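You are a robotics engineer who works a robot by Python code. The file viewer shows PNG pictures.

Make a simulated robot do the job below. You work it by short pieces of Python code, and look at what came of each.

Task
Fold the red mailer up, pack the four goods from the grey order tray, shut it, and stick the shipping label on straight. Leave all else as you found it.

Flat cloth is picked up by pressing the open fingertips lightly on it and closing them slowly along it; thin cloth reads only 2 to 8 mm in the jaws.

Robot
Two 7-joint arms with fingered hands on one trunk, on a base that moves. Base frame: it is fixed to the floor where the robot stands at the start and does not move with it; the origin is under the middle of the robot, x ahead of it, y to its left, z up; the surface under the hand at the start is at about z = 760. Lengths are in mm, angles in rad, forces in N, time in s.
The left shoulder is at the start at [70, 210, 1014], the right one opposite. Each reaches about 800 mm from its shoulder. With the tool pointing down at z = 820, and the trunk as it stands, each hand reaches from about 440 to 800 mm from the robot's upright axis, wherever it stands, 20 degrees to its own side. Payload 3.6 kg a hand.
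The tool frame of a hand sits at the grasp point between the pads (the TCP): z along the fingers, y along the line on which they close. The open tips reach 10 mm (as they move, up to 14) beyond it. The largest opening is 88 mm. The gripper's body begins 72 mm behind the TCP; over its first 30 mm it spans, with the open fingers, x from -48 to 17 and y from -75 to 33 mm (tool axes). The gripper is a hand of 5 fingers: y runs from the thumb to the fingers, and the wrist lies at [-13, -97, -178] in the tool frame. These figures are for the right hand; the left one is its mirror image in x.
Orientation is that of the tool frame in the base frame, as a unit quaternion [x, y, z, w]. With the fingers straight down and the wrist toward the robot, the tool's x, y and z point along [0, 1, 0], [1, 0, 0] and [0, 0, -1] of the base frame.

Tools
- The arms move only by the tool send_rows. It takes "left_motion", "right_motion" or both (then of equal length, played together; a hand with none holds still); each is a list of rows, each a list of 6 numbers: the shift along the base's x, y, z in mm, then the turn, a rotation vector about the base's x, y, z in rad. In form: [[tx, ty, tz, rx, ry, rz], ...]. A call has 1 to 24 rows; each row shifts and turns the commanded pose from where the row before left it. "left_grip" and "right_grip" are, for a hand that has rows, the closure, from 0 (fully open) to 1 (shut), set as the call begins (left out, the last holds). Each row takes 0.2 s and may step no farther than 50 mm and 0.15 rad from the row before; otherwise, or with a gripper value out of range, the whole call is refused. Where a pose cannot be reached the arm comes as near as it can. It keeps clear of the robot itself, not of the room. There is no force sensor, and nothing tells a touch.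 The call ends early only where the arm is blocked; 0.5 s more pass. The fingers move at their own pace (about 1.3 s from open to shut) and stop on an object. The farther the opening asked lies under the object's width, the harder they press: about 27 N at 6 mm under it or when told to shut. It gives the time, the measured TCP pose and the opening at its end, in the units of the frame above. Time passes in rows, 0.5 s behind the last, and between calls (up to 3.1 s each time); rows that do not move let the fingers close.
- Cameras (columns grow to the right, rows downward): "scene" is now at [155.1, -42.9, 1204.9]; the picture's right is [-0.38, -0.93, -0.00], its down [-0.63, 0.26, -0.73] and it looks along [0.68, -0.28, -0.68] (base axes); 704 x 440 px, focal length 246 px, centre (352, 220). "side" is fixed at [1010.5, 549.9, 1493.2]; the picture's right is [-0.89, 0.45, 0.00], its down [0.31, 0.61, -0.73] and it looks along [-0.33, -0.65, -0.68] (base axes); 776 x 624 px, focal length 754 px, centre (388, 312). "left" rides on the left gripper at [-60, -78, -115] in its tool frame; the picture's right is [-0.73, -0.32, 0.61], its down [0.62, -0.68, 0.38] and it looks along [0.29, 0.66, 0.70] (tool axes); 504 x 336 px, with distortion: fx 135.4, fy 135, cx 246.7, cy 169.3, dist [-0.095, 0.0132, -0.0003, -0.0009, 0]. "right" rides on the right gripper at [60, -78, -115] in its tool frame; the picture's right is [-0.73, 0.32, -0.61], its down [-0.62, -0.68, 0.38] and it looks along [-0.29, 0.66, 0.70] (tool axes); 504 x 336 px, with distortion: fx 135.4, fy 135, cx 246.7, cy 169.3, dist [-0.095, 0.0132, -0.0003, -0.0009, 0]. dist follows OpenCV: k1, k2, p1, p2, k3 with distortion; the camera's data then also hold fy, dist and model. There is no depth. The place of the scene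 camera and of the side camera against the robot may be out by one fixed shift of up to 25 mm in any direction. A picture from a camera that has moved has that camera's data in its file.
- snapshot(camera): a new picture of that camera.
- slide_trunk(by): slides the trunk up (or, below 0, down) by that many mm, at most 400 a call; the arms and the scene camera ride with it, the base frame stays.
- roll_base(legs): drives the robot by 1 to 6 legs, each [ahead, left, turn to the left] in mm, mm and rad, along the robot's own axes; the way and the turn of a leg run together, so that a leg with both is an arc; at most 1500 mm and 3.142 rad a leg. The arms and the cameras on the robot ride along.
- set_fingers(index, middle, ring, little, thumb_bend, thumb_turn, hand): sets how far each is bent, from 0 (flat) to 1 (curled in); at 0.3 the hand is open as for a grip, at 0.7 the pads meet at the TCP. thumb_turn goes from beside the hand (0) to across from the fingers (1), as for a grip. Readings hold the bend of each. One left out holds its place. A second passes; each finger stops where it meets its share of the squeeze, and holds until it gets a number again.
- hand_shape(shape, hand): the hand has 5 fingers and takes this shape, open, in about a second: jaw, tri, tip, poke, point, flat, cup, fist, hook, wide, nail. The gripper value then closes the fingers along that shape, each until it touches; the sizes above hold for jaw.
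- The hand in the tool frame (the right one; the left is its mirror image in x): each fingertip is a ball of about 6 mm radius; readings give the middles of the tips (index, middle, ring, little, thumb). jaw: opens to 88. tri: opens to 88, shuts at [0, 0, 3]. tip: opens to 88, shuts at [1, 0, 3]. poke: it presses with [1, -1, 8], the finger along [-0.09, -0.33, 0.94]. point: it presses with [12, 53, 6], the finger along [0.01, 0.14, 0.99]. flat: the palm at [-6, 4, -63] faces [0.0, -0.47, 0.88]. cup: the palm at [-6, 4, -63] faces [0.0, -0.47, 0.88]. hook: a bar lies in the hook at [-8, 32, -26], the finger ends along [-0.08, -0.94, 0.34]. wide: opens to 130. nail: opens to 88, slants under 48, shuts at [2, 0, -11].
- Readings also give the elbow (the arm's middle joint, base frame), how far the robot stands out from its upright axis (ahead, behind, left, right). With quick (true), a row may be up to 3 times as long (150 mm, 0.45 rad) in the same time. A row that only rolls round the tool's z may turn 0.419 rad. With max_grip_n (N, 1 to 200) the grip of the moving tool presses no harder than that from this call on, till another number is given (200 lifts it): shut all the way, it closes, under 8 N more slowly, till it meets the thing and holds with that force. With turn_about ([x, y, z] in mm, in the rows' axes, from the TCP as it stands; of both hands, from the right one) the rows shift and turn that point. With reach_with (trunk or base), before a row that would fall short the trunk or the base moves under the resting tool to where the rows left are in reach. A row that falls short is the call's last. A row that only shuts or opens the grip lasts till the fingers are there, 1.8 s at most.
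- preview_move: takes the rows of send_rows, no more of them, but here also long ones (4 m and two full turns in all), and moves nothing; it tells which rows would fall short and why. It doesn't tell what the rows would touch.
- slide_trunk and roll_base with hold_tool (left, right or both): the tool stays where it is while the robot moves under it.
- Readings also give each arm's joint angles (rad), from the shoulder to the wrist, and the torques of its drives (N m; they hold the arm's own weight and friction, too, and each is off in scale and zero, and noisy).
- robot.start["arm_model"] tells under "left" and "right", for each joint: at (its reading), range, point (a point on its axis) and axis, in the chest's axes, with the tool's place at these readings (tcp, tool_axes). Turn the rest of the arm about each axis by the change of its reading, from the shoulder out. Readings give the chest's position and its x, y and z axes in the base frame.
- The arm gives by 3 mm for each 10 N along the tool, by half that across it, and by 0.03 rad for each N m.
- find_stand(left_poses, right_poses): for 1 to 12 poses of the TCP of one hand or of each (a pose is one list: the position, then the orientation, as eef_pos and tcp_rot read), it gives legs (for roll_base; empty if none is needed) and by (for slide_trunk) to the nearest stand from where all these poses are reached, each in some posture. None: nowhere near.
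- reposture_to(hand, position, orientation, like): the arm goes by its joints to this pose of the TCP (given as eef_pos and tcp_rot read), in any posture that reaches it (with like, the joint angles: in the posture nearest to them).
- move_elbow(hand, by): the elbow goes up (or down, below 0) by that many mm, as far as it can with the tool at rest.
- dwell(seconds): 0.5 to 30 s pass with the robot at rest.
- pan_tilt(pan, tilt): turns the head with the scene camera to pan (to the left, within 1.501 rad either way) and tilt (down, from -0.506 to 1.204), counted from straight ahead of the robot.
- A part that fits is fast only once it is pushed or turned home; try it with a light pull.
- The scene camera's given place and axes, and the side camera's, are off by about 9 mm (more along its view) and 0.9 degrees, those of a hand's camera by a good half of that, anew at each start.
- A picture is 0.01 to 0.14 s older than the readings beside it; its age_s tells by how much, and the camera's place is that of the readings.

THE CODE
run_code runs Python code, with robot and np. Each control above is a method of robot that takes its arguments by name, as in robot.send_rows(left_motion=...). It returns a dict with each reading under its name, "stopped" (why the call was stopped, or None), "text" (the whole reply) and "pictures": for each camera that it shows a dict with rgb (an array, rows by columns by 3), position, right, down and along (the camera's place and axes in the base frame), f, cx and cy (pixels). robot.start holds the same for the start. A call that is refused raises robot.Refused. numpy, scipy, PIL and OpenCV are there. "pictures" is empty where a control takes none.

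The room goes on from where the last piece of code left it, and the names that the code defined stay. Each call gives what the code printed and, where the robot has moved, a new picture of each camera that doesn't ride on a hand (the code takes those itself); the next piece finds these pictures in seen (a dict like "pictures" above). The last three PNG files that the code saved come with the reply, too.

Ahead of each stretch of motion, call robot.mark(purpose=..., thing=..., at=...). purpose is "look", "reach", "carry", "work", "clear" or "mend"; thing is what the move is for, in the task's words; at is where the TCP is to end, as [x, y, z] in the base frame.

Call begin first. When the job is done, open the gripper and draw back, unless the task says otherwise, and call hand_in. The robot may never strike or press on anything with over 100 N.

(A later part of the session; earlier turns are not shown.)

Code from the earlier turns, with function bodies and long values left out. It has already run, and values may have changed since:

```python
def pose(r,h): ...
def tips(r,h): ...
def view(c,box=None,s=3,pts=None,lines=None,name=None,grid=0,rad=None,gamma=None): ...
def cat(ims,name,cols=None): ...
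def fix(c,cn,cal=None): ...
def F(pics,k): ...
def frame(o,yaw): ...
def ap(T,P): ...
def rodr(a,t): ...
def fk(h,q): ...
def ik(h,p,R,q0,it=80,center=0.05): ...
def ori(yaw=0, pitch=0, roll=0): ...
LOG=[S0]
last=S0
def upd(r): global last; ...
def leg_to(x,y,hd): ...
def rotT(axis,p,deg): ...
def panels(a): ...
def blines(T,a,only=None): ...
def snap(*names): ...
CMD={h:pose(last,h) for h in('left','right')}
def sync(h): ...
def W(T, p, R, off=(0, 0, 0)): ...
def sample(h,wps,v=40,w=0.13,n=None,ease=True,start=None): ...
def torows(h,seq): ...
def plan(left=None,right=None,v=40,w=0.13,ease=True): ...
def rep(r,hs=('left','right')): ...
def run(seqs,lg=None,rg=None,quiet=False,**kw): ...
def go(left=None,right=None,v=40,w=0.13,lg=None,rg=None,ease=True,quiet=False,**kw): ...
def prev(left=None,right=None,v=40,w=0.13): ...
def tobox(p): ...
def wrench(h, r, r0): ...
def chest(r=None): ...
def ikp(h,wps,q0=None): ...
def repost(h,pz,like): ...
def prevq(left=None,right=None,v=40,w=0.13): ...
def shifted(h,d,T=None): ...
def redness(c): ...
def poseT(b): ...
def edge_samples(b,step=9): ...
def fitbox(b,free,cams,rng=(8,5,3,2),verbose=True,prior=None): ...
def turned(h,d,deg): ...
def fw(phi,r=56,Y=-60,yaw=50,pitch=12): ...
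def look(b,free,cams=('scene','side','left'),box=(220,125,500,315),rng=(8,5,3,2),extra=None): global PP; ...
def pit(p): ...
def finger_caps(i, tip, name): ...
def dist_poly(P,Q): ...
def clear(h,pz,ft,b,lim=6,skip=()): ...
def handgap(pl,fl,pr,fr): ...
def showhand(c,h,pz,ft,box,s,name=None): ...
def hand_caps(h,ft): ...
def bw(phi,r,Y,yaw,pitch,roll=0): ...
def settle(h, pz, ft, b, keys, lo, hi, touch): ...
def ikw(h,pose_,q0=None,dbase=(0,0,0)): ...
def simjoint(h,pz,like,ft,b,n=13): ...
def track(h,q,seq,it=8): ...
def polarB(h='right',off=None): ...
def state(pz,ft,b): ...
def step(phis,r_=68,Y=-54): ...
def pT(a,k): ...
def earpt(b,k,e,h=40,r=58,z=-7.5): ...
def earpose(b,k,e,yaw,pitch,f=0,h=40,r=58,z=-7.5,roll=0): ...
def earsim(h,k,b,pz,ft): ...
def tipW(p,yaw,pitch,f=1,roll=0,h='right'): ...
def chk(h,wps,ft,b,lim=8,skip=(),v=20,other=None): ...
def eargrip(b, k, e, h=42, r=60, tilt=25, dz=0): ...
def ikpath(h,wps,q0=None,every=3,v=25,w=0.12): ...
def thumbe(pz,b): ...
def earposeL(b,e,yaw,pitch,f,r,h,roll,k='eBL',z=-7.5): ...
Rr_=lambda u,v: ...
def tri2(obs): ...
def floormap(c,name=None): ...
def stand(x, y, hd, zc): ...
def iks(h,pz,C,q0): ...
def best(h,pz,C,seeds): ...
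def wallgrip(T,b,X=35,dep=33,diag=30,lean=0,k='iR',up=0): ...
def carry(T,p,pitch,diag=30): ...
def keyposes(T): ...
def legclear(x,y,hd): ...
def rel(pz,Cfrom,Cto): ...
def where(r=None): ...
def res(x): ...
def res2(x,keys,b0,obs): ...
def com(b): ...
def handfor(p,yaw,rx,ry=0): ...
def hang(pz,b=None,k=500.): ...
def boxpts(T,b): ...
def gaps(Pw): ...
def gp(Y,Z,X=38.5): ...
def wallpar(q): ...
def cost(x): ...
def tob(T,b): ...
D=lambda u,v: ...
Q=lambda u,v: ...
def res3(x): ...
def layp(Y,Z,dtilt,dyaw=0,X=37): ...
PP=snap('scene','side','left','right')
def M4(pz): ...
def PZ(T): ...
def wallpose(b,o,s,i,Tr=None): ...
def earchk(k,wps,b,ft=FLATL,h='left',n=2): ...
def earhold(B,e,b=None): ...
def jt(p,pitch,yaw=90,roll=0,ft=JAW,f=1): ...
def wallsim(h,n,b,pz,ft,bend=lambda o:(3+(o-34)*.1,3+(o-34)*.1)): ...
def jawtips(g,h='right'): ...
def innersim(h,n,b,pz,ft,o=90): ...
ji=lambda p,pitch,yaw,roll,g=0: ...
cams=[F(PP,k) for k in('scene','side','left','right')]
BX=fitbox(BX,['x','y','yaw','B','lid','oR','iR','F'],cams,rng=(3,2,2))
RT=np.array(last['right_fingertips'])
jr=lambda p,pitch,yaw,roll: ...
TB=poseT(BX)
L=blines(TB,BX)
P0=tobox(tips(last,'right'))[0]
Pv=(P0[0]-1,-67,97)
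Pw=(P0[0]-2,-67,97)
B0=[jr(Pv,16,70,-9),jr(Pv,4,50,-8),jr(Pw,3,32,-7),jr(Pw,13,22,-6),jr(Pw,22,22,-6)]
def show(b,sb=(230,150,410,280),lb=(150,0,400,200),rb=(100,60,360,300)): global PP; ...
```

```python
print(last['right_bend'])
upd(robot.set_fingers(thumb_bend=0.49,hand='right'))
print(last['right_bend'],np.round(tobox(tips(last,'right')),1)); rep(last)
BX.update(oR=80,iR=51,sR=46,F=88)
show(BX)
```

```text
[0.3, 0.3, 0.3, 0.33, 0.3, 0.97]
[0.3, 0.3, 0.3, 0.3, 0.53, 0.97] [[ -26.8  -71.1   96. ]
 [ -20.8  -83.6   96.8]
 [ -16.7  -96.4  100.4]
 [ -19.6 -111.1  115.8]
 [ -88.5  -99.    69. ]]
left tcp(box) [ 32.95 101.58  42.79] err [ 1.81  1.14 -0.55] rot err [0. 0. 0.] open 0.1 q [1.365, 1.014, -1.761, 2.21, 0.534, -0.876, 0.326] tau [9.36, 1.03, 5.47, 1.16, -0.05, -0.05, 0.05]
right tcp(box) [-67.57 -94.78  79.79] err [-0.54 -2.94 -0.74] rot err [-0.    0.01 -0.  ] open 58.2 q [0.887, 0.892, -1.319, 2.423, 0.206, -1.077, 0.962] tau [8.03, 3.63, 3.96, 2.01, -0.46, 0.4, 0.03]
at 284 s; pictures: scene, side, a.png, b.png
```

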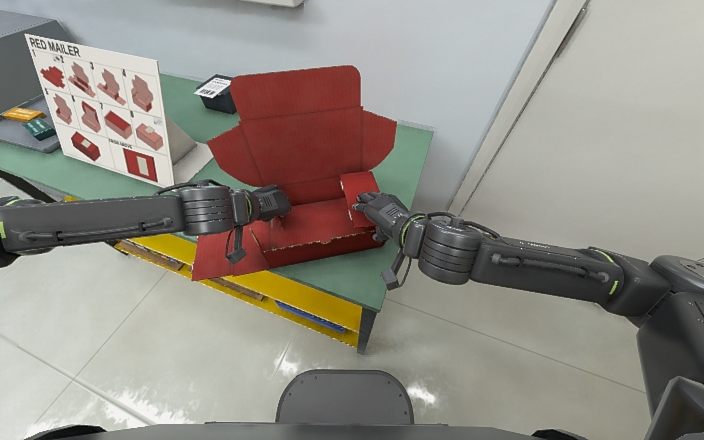

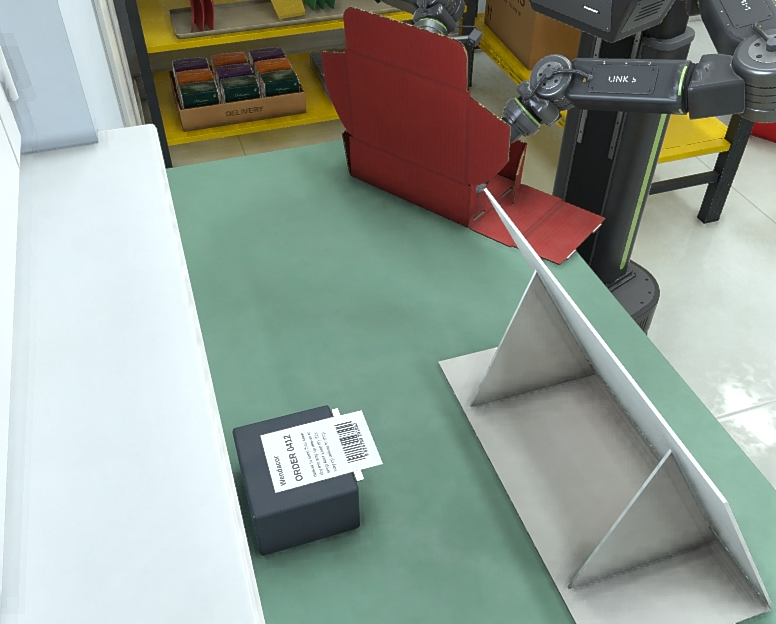

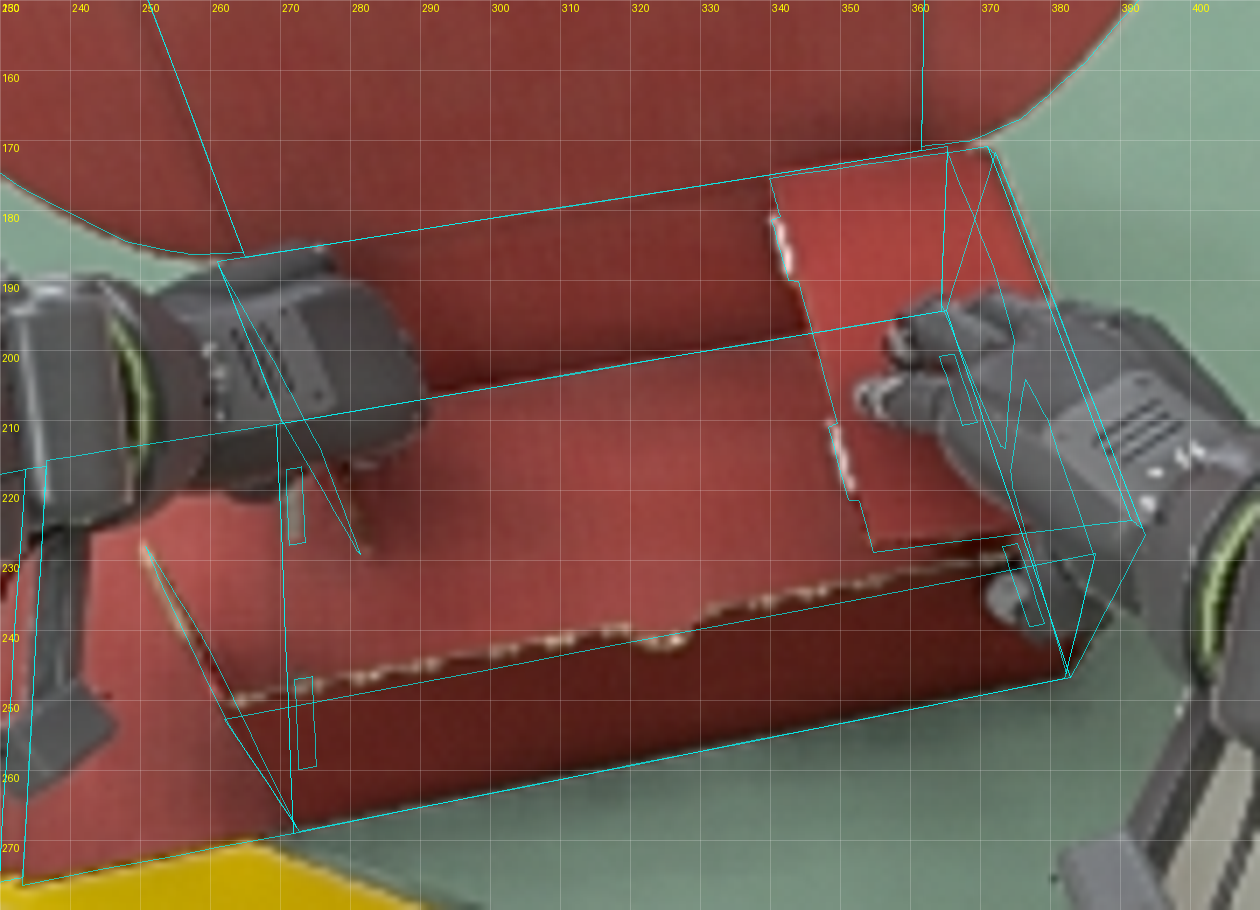

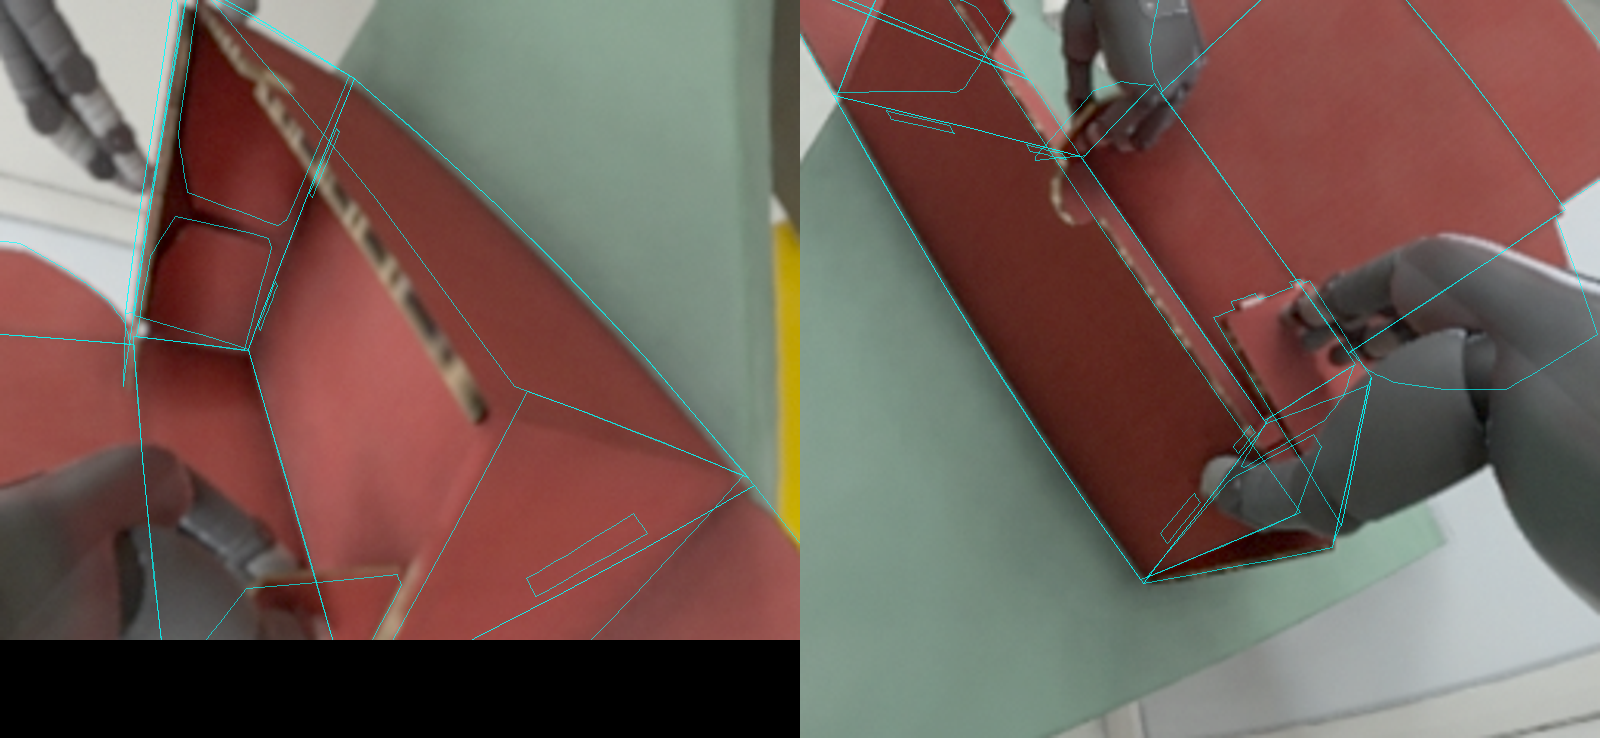

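```python
upd(robot.set_fingers(thumb_bend=0.28,hand='right'))
print(last['right_bend'],np.round(tobox(tips(last,'right')),1))
Px=-25.5
B1=[jr((Px,-68,97),12,23,-6),jr((Px,-70,97),3,33,-7),jr((Px,-73,97),4,52,-8),jr((Px+1,-76,97),18,72,-9),jr((Px+2,-78,97),26,88,-10)]
for pz in B1: print(np.round(tobox(pz[0]+pz[1]@RT[4])),clear('right',pz,RT,dict(BX,F=79),lim=12,skip=('iR',)))
go(right=B1,v=15,w=0.12)
print(np.round(tobox(tips(last,'right')),1))
BX.update(F=80)
show(BX)
```

```text
[0.3, 0.3, 0.3, 0.3, 0.3, 0.97] [[ -26.8  -71.1   95.9]
 [ -20.8  -83.6   96.7]
 [ -16.7  -96.4  100.3]
 [ -19.6 -111.1  115.7]
 [-111.  -113.    59.6]]
[-112. -113.   78.] F:thumb 8 | eFR:thumb 11
[-105. -129.   94.] F:thumb 12
[ -81. -155.   92.] 
[ -44. -170.   69.] 
[ -13. -168.   56.] 
right tcp(box) [ -15.84 -127.04   77.29] err [-0.19 -2.96 -0.63] rot err [ 0. -0. -0.] open 86.2 q [0.974, 0.784, -1.108, 1.592, 2.18, -1.051, -1.452] tau [10.69, 3.6, 4.8, 1.39, 0.39, 0.28, 0.05]
[[ -22.8  -81.8   95.3]
 [  -9.   -81.1   98.5]
 [   4.1  -82.7  102.9]
 [  15.2  -92.4  118.6]
 [ -14.4 -173.2   53.9]]
at 288 s; pictures: scene, side, a.png, b.png
```

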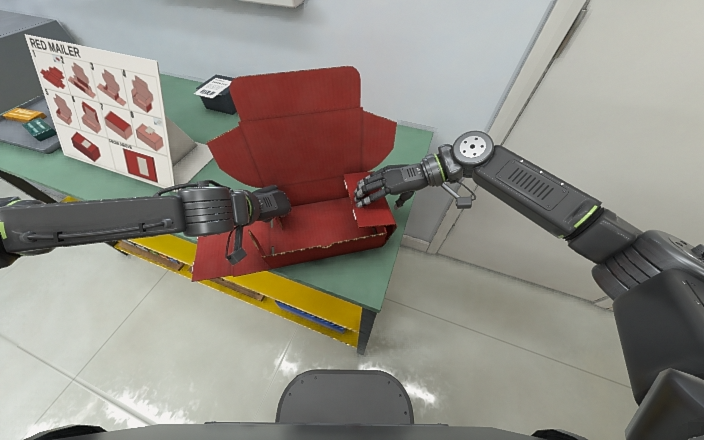

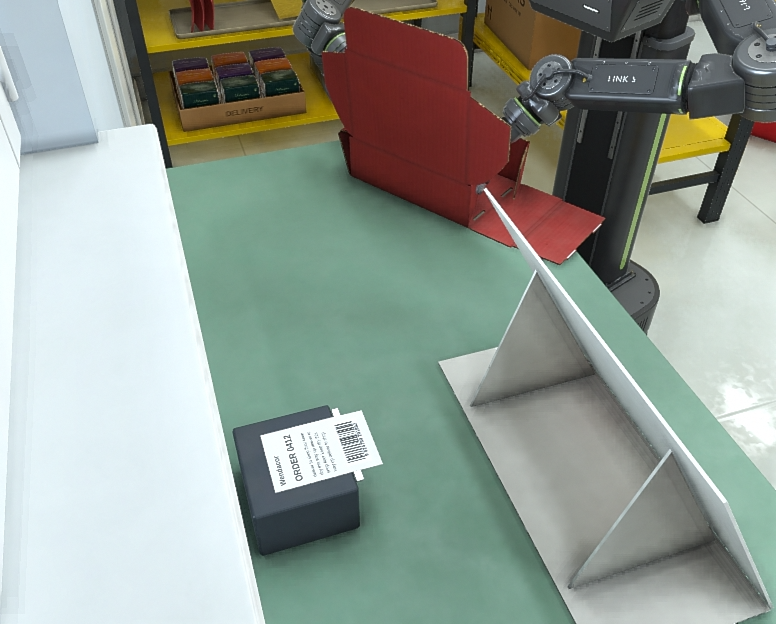

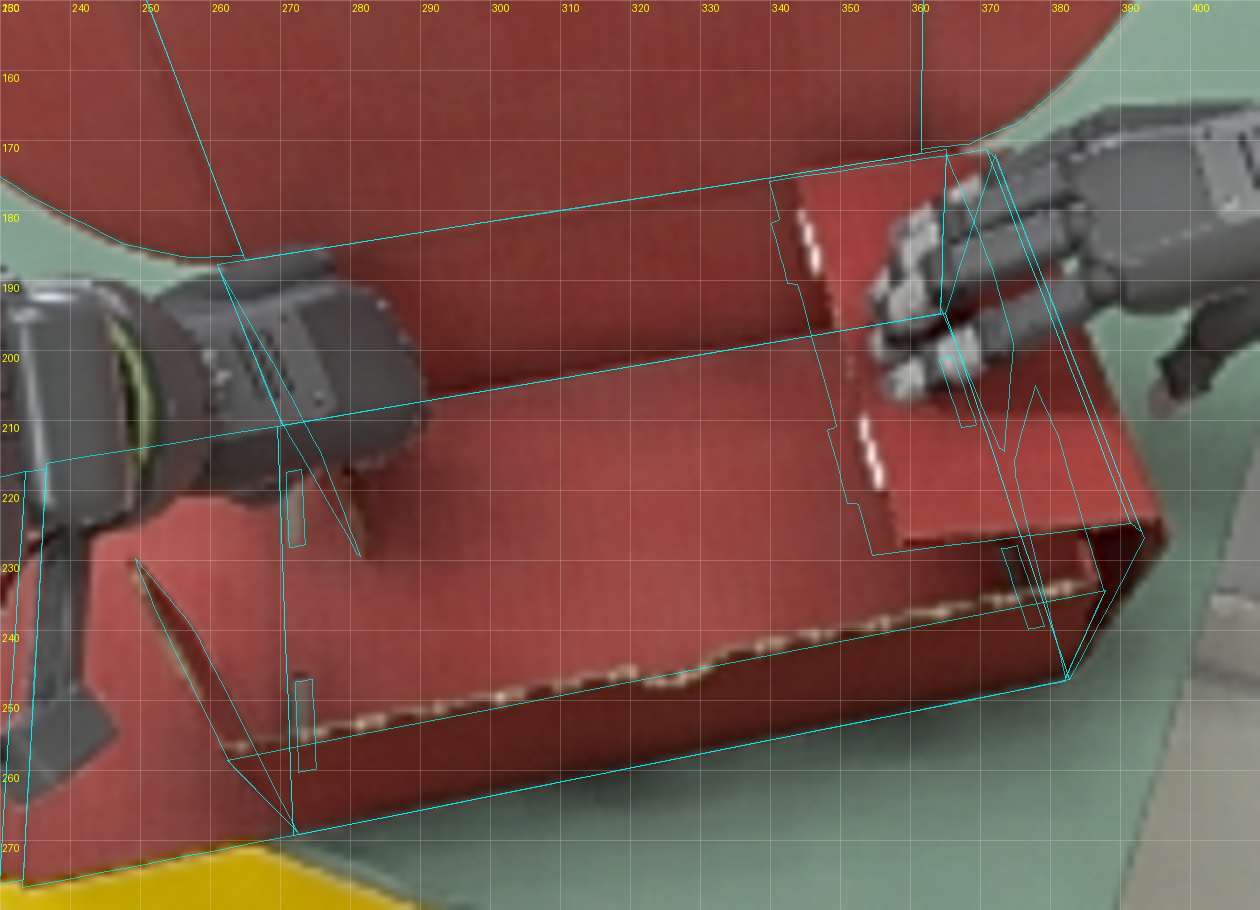

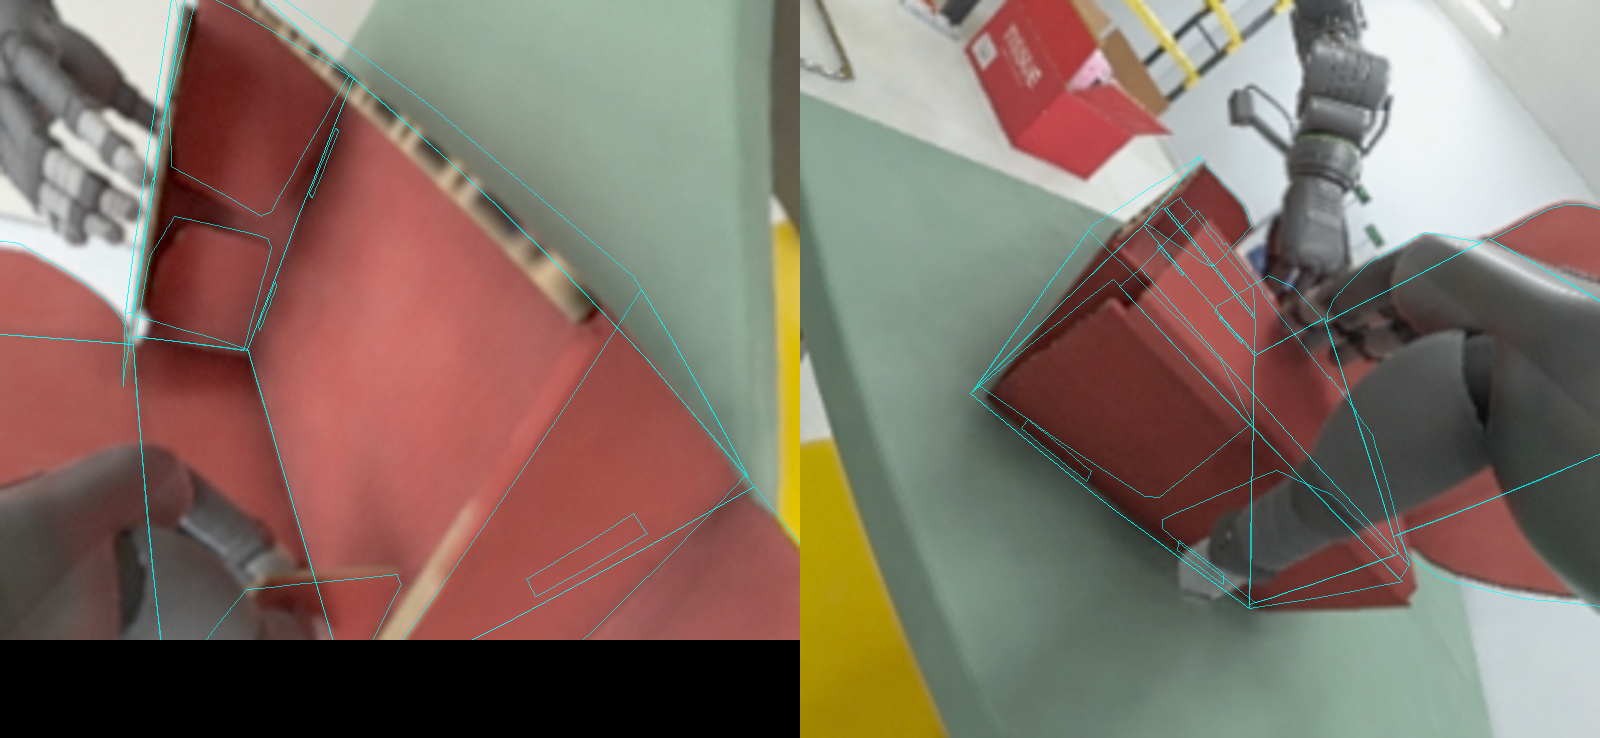

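```python
ERR=np.array([-0.3,-2.8,-0.5])
def jq(p,pitch,yaw,roll,g,f=0): return W(TB,np.array(p)-ERR,ori(yaw,pitch,roll),jawtips(g)[f])
C1=[jq((-22,-75,103),29,89,-10,.29),jq((-22,-70.5,100),30,89,-10,.29)]
for pz in C1: print(np.round(tobox(pz[0]+pz[1]@jawtips(.29)[4])+ERR,1))
print(prevq(right=C1))
robot.mark(purpose='work',thing='right inner wall of the red mailer',at=[float(x) for x in ap(TB,(-16,-122,33))])
go(right=C1,v=10,w=0.1,rg=0.29)
print(np.round(tobox(tips(last,'right')),1),last['right_fingertips'])
BX.update(F=82.5,oR=87.5,sR=42,iR=40,eFR=90)
show(BX,sb=(300,150,410,260),lb=(150,0,300,140),rb=(130,90,320,290))
```

```text
[ -12.1 -140.3   69.1]
[ -11.9 -135.2   65. ]
1 rows: every row is in reach
right tcp(box) [ -14.98 -103.1    82.29] err [-0.46 -2.49 -3.04] rot err [ 0.    0.   -0.01] open 42.4 q [0.974, 0.747, -1.117, 1.588, 2.234, -1.031, -1.475] tau [11.54, 2.34, 5.58, 2.02, 0.77, 0.45, 0.01]
[[ -21.6  -77.8   92.6]
 [  -7.   -77.5   95.3]
 [   5.8  -81.5   99. ]
 [  16.   -84.2  110.2]
 [ -14.2 -124.9   66.3]] [[5.3, 27.5, 2.7], [-9.5, 28.1, 2.9], [-22.8, 25.6, -0.2], [-34.9, 28.1, -9.4], [1.5, -26.8, 2.9]]
at 289 s; pictures: scene, side, a.png, b.png
```

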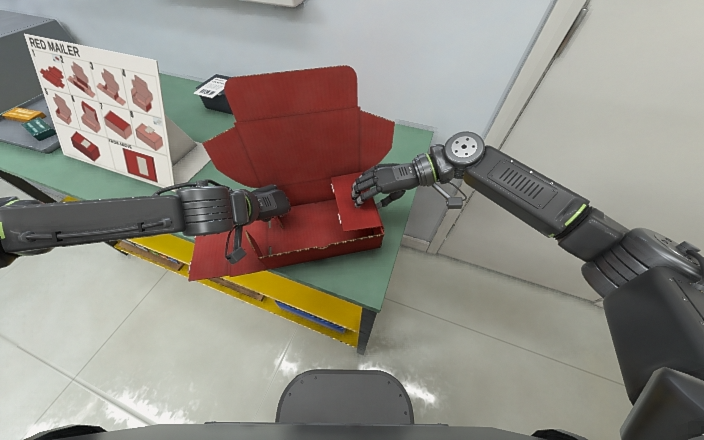

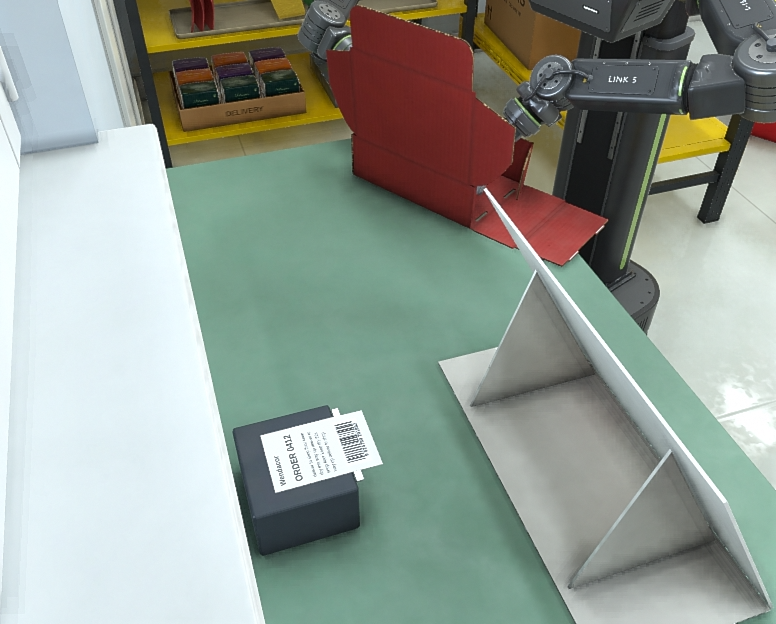

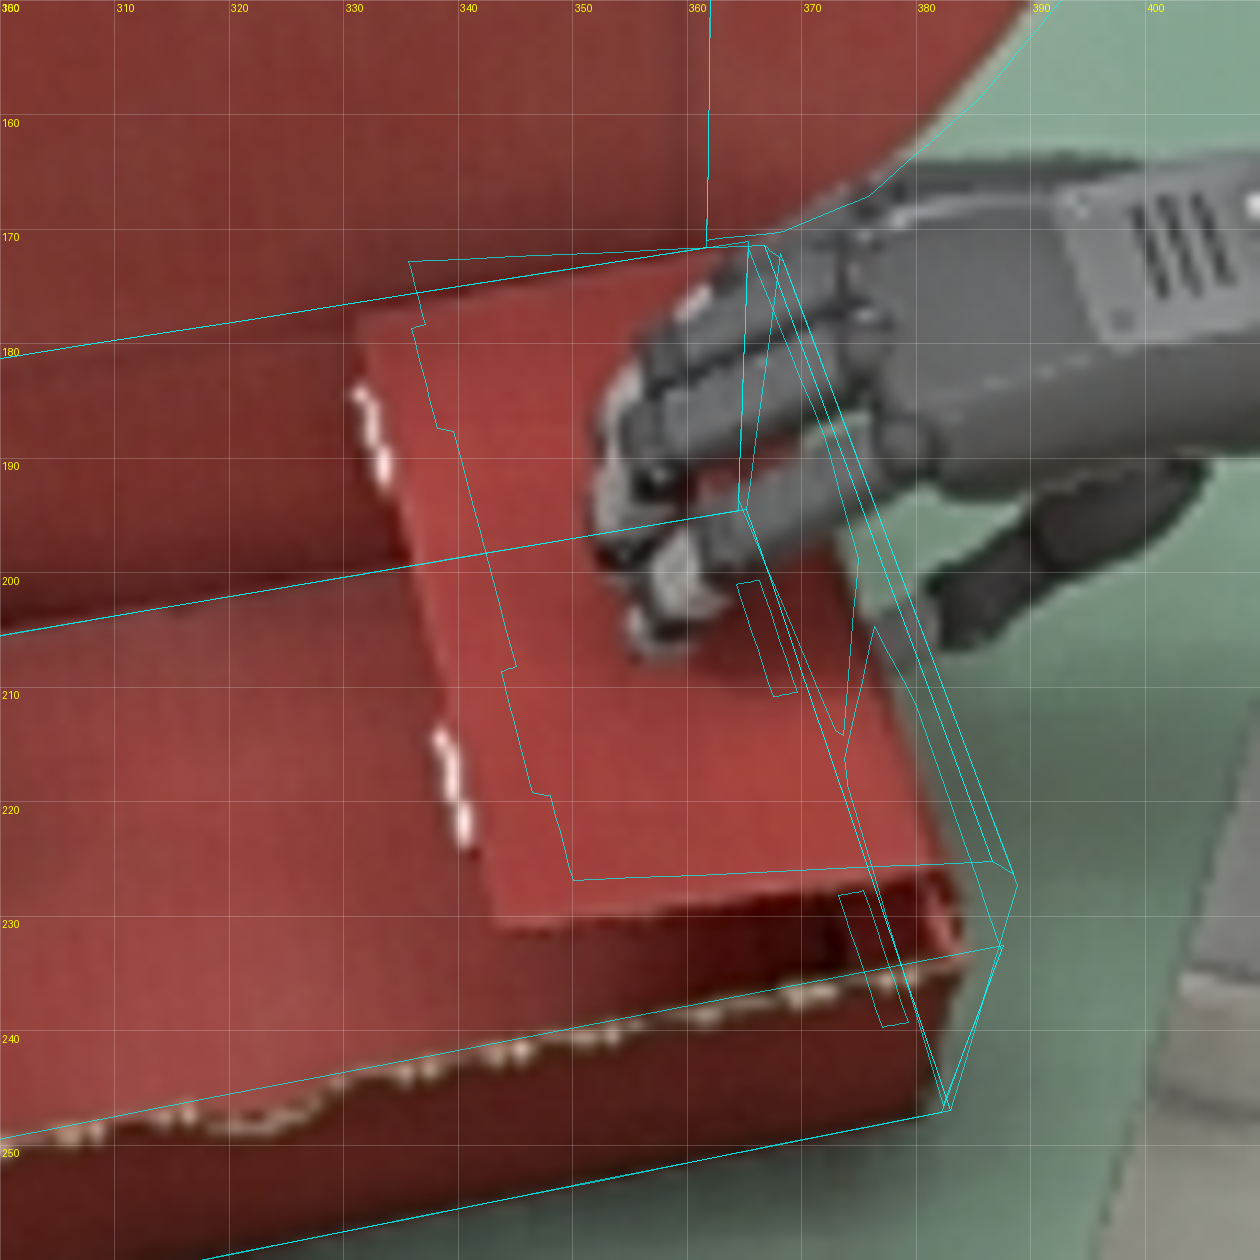

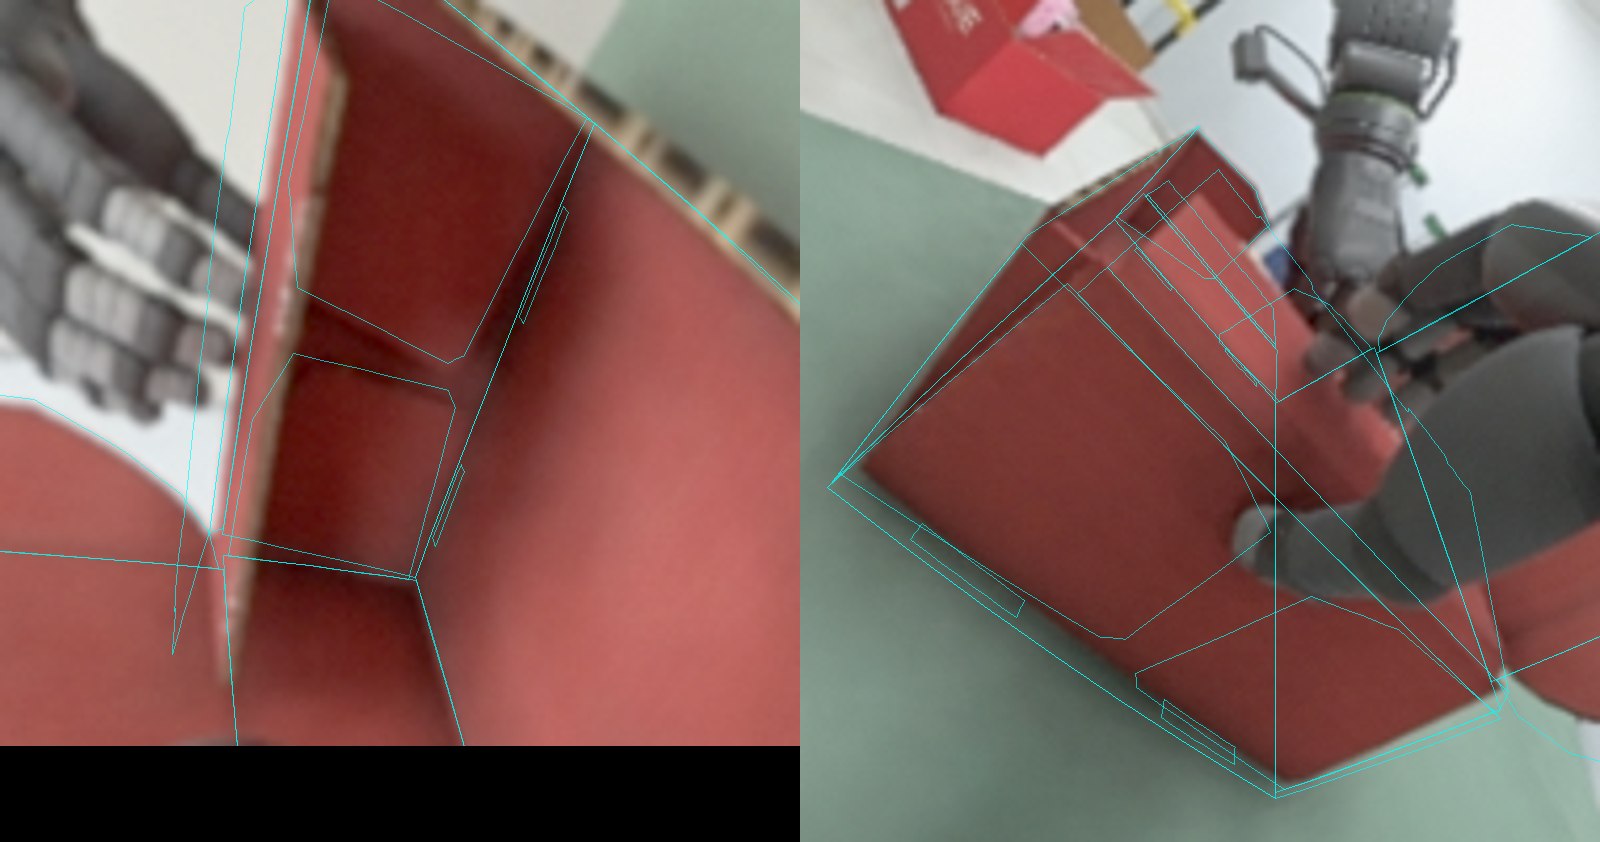

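```python
print(last['text'][:1800])
for r in LOG[-8:]: print(r.get('clock'),r.get('right_opening'),r.get('right_shape'),r.get('right_bend'))
r=robot.snapshot(camera='right'); print({k:v for k,v in r.items() if k.startswith('right_') })
```

```text
clock: 289.3
left_eef_pos: [400.9, -331.1, 801.6]
left_tcp_rot: [0.906, 0.328, 0.247, -0.106]
left_opening: 0.1
left_shape: jaw
left_bend: [0.7, 0.71, 0.72, 0.73, 0.71, 1.0]
left_fingertips: [[-4.9, 4.4, 4.3], [8.7, 2.7, 2.9], [22.5, 2.1, 0.6], [34.7, -1.4, -12.1], [-0.8, -5.3, 1.4]]
left_joint angles: [1.363, 1.018, -1.761, 2.211, 0.531, -0.876, 0.33]
left_joint torques: [8.94, -0.9, 5.84, 2.49, 0.04, 0.53, 0.05]
left_elbow: [111.4, -83.0, 1040.1]
right_eef_pos: [439.9, -539.1, 842.5]
right_tcp_rot: [-0.212, 0.939, 0.27, 0.031]
right_opening: 42.4
right_shape: jaw
right_bend: [0.51, 0.51, 0.52, 0.52, 0.49, 0.99]
right_fingertips: [[5.3, 27.5, 2.7], [-9.5, 28.1, 2.9], [-22.8, 25.6, -0.2], [-34.9, 28.1, -9.4], [1.5, -26.8, 2.9]]
right_joint angles: [0.974, 0.747, -1.117, 1.588, 2.234, -1.031, -1.475]
right_joint torques: [11.54, 2.34, 5.58, 2.02, 0.77, 0.45, 0.01]
right_elbow: [304.0, -918.2, 955.6]
right joints allow a turn about the tool's z of: [0.698, -1.745]
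trunk travel left (down, up): [-619.0, 321.0]
robot x, y, heading: [-47.7, -580.1, 0.193]
stands out: [565.0, 267.0, 522.0, 476.0]
chest position: [-43.8, -578.4, 1081.4]
chest axes: [[0.9816, 0.1911, -0.0025], [-0.1911, 0.9816, 0.0], [0.0025, 0.0005, 1.0]]
head pan, tilt: [-0.002, 0.949]
275.1 65.4 jaw [0.39, 0.4, 0.4, 0.4, 0.41, 0.99]
276.9 54.3 jaw [0.4, 0.39, 0.45, 0.45, 0.5, 0.99]
279.2 88.1 jaw [0.29, 0.3, 0.3, 0.33, 0.3, 0.97]
282.2 87.9 jaw [0.3, 0.3, 0.3, 0.33, 0.3, 0.97]
283.5 58.2 fingers [0.3, 0.3, 0.3, 0.3, 0.53, 0.97]
284.6 86.0 fingers [0.3, 0.3, 0.3, 0.3, 0.3, 0.97]
287.9 86.2 fingers [0.3, 0.3, 0.3, 0.3, 0.3, 0.97]
289.3 42.4 jaw [0.51, 0.51, 0.52, 0.52, 0.49, 0.99]
{}
at 289 s; pictures: none, as the robot has not moved
```

```python
r=robot.preview_move(right_motion=[[0,0,0,0,0,0]]); print(r['text'][:900])
PP=snap('scene','side','left','right'); print(robot.snapshot(camera='right')['text'][:900])
cams=[F(PP,k) for k in('scene','side')]
b=fitbox(dict(BX,y=-48,x=-51,oR=92,sR=45,iR=43),['x','y','yaw','z','rx','B','lid','F'],cams,rng=(5,3,2))
L=blines(poseT(b),b)
view(F(PP,'scene'),(180,140,410,290),5.5,lines=L,gamma=.8,name='a.png',grid=10)
view(F(PP,'side'),(330,100,620,280),4.5,lines=L,gamma=.7,name='c.png',grid=20)
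view(F(PP,'right'),(130,70,330,290),4.5,lines=L,gamma=.7,name='b.png',grid=20)
```

```text
every row is in reach
right fingertips at the last pose, as now bent (base frame): [[424.0, -519.0, 855.0], [437.0, -513.0, 857.0], [450.0, -510.0, 862.0], [461.0, -509.0, 873.0], [449.0, -559.0, 829.0]]
taken
n [105, 94] med 0.41 {'x': (-51.2, 0.7), 'y': (-47.3, 0.7), 'yaw': (32.1, 0.2), 'z': (0.0, 0.3), 'rx': (-0.5, 0.2), 'B': (85.4, 1.2), 'lid': (1.6, 1.5), 'F': (82.3, 1.9)}
at 289 s; pictures: scene, side, a.png, c.png, b.png
```

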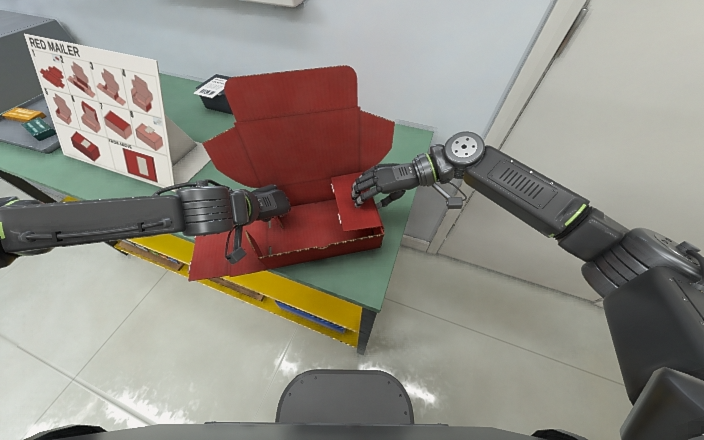

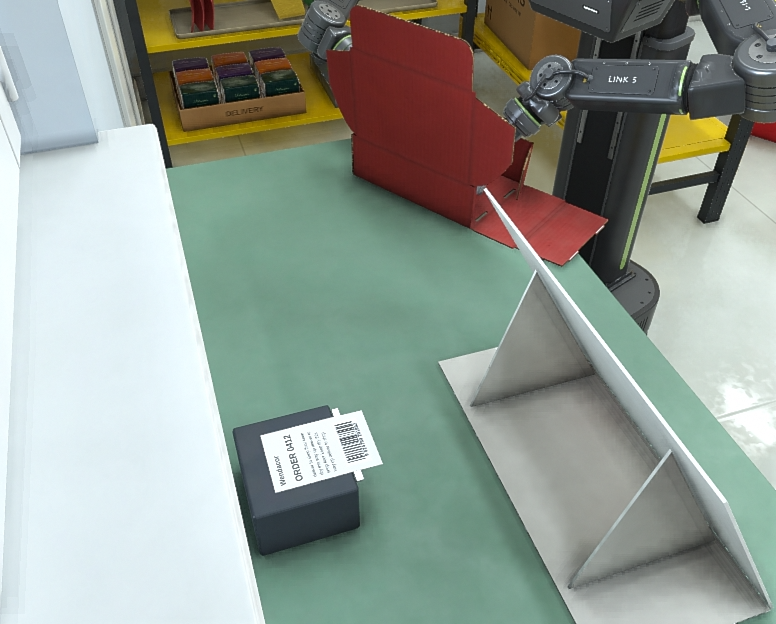

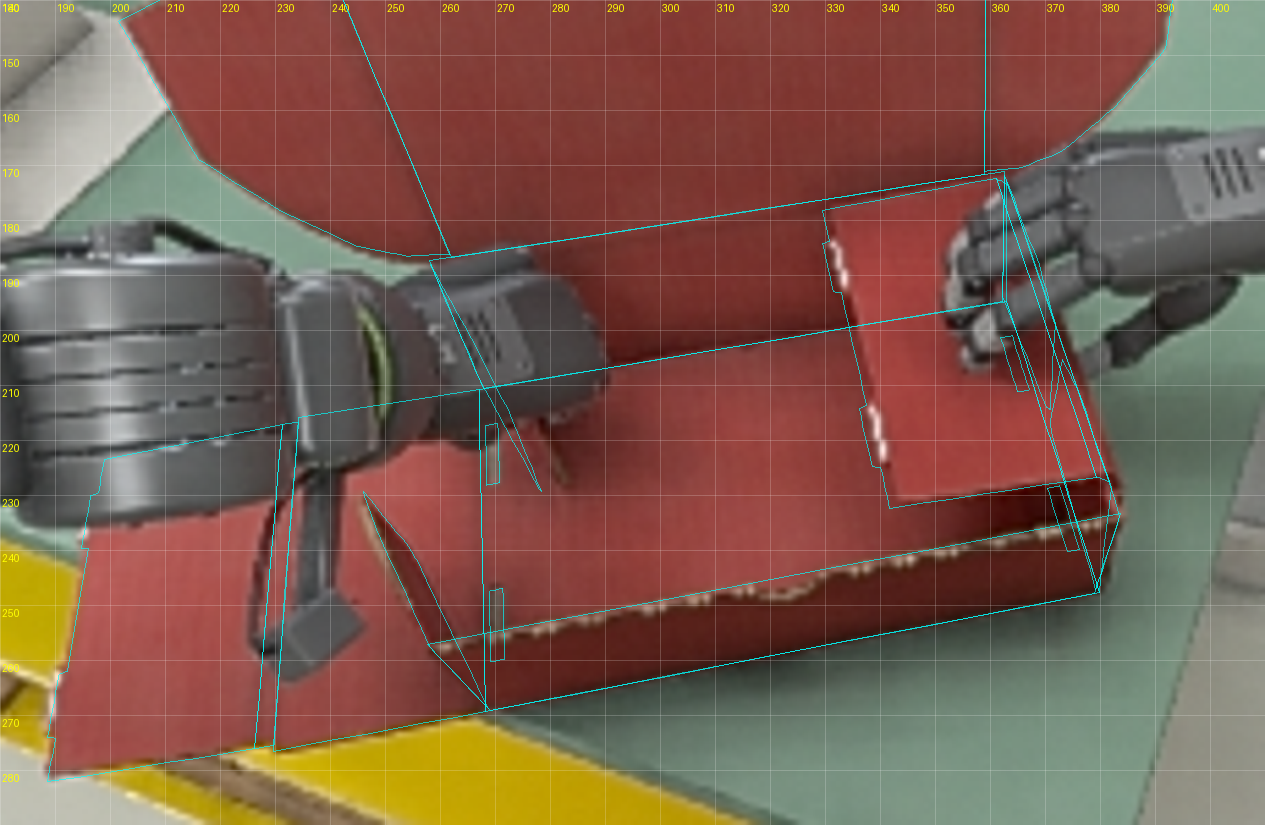

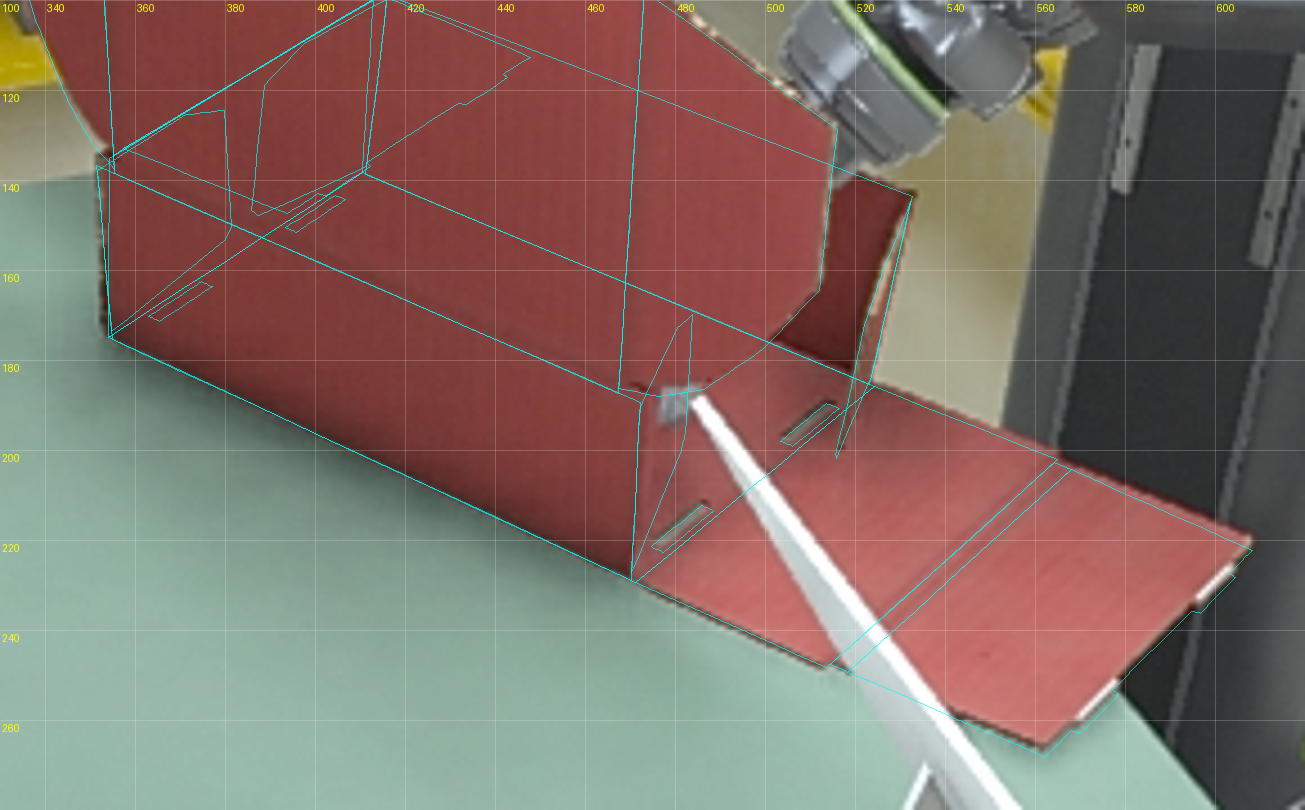

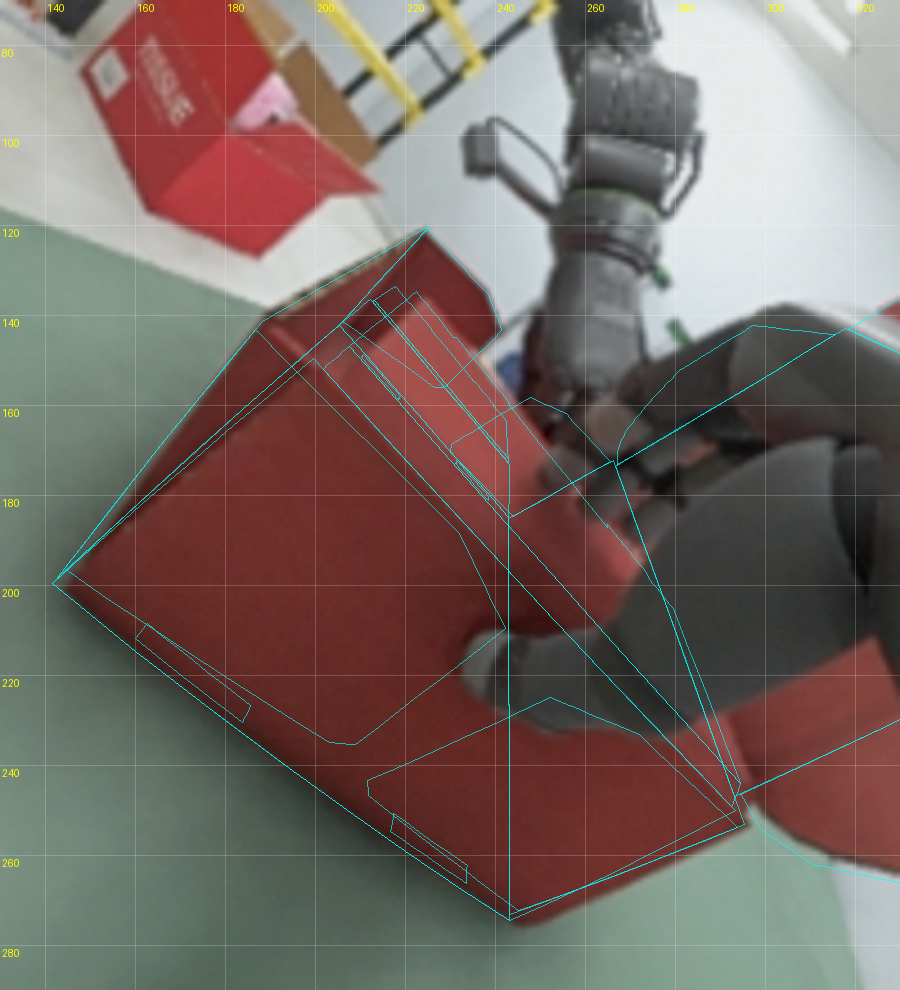

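```python
BX.update(x=-51.2,y=-47.3,yaw=32.1,B=85.5,lid=1.5,F=81.5,oR=91,sR=45,iR=43); TB=poseT(BX)
RT=np.array(last['right_fingertips']); t0=tobox(tips(last,'right')); print(np.round(t0,1))
ERR=np.array([-0.3,-2.6,-1.0])
def jth(p,pitch,yaw=89.5,roll=-10): return W(TB,np.array(p)-ERR,ori(yaw,pitch,roll),RT[4])
XT=t0[4,0]
for p,pitch in(((XT,-135.5,64),24),((XT,-135.5,61),17),((XT,-135.5,58),10)):
    go(right=[jth(p,pitch)],v=8,w=0.07,quiet=True)
    e=TB[:3,:3].T@(pose(last,'right')[0]-CMD['right'][0]); print(np.round(e,1),last['right_joint torques'],last['right_opening'],np.round(tobox(tips(last,'right'))[[0,4]],1).tolist())
    if e[2]>3.5: break
BX.update(oR=88,sR=58,iR=58)
show(BX,sb=(300,150,410,260),lb=(150,0,300,140),rb=(130,90,320,290))
```

```text
[[ -21.1  -85.    92.6]
 [  -6.6  -84.6   95.3]
 [   6.2  -88.4   99. ]
 [  16.5  -91.   110.2]
 [ -13.3 -132.    66.3]]
[ 0.3 -1.6  0.1] [11.39, 4.29, 4.05, 1.6, 0.18, 0.43, 0.07] 39.0 [[-19.6, -85.7, 85.2], [-11.3, -134.3, 65.0]]
[-0.7 -0.9 -0. ] [10.6, 3.67, 4.18, 1.24, 0.08, 0.33, 0.07] 39.0 [[-18.9, -84.1, 76.5], [-12.2, -133.1, 61.9]]
[-0.5 -1.2 -0.8] [10.17, 2.73, 3.38, 1.01, -0.18, 0.11, 0.08] 38.8 [[-17.7, -83.0, 66.8], [-11.7, -134.4, 58.0]]
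at 292 s; pictures: scene, side, a.png, b.png
```

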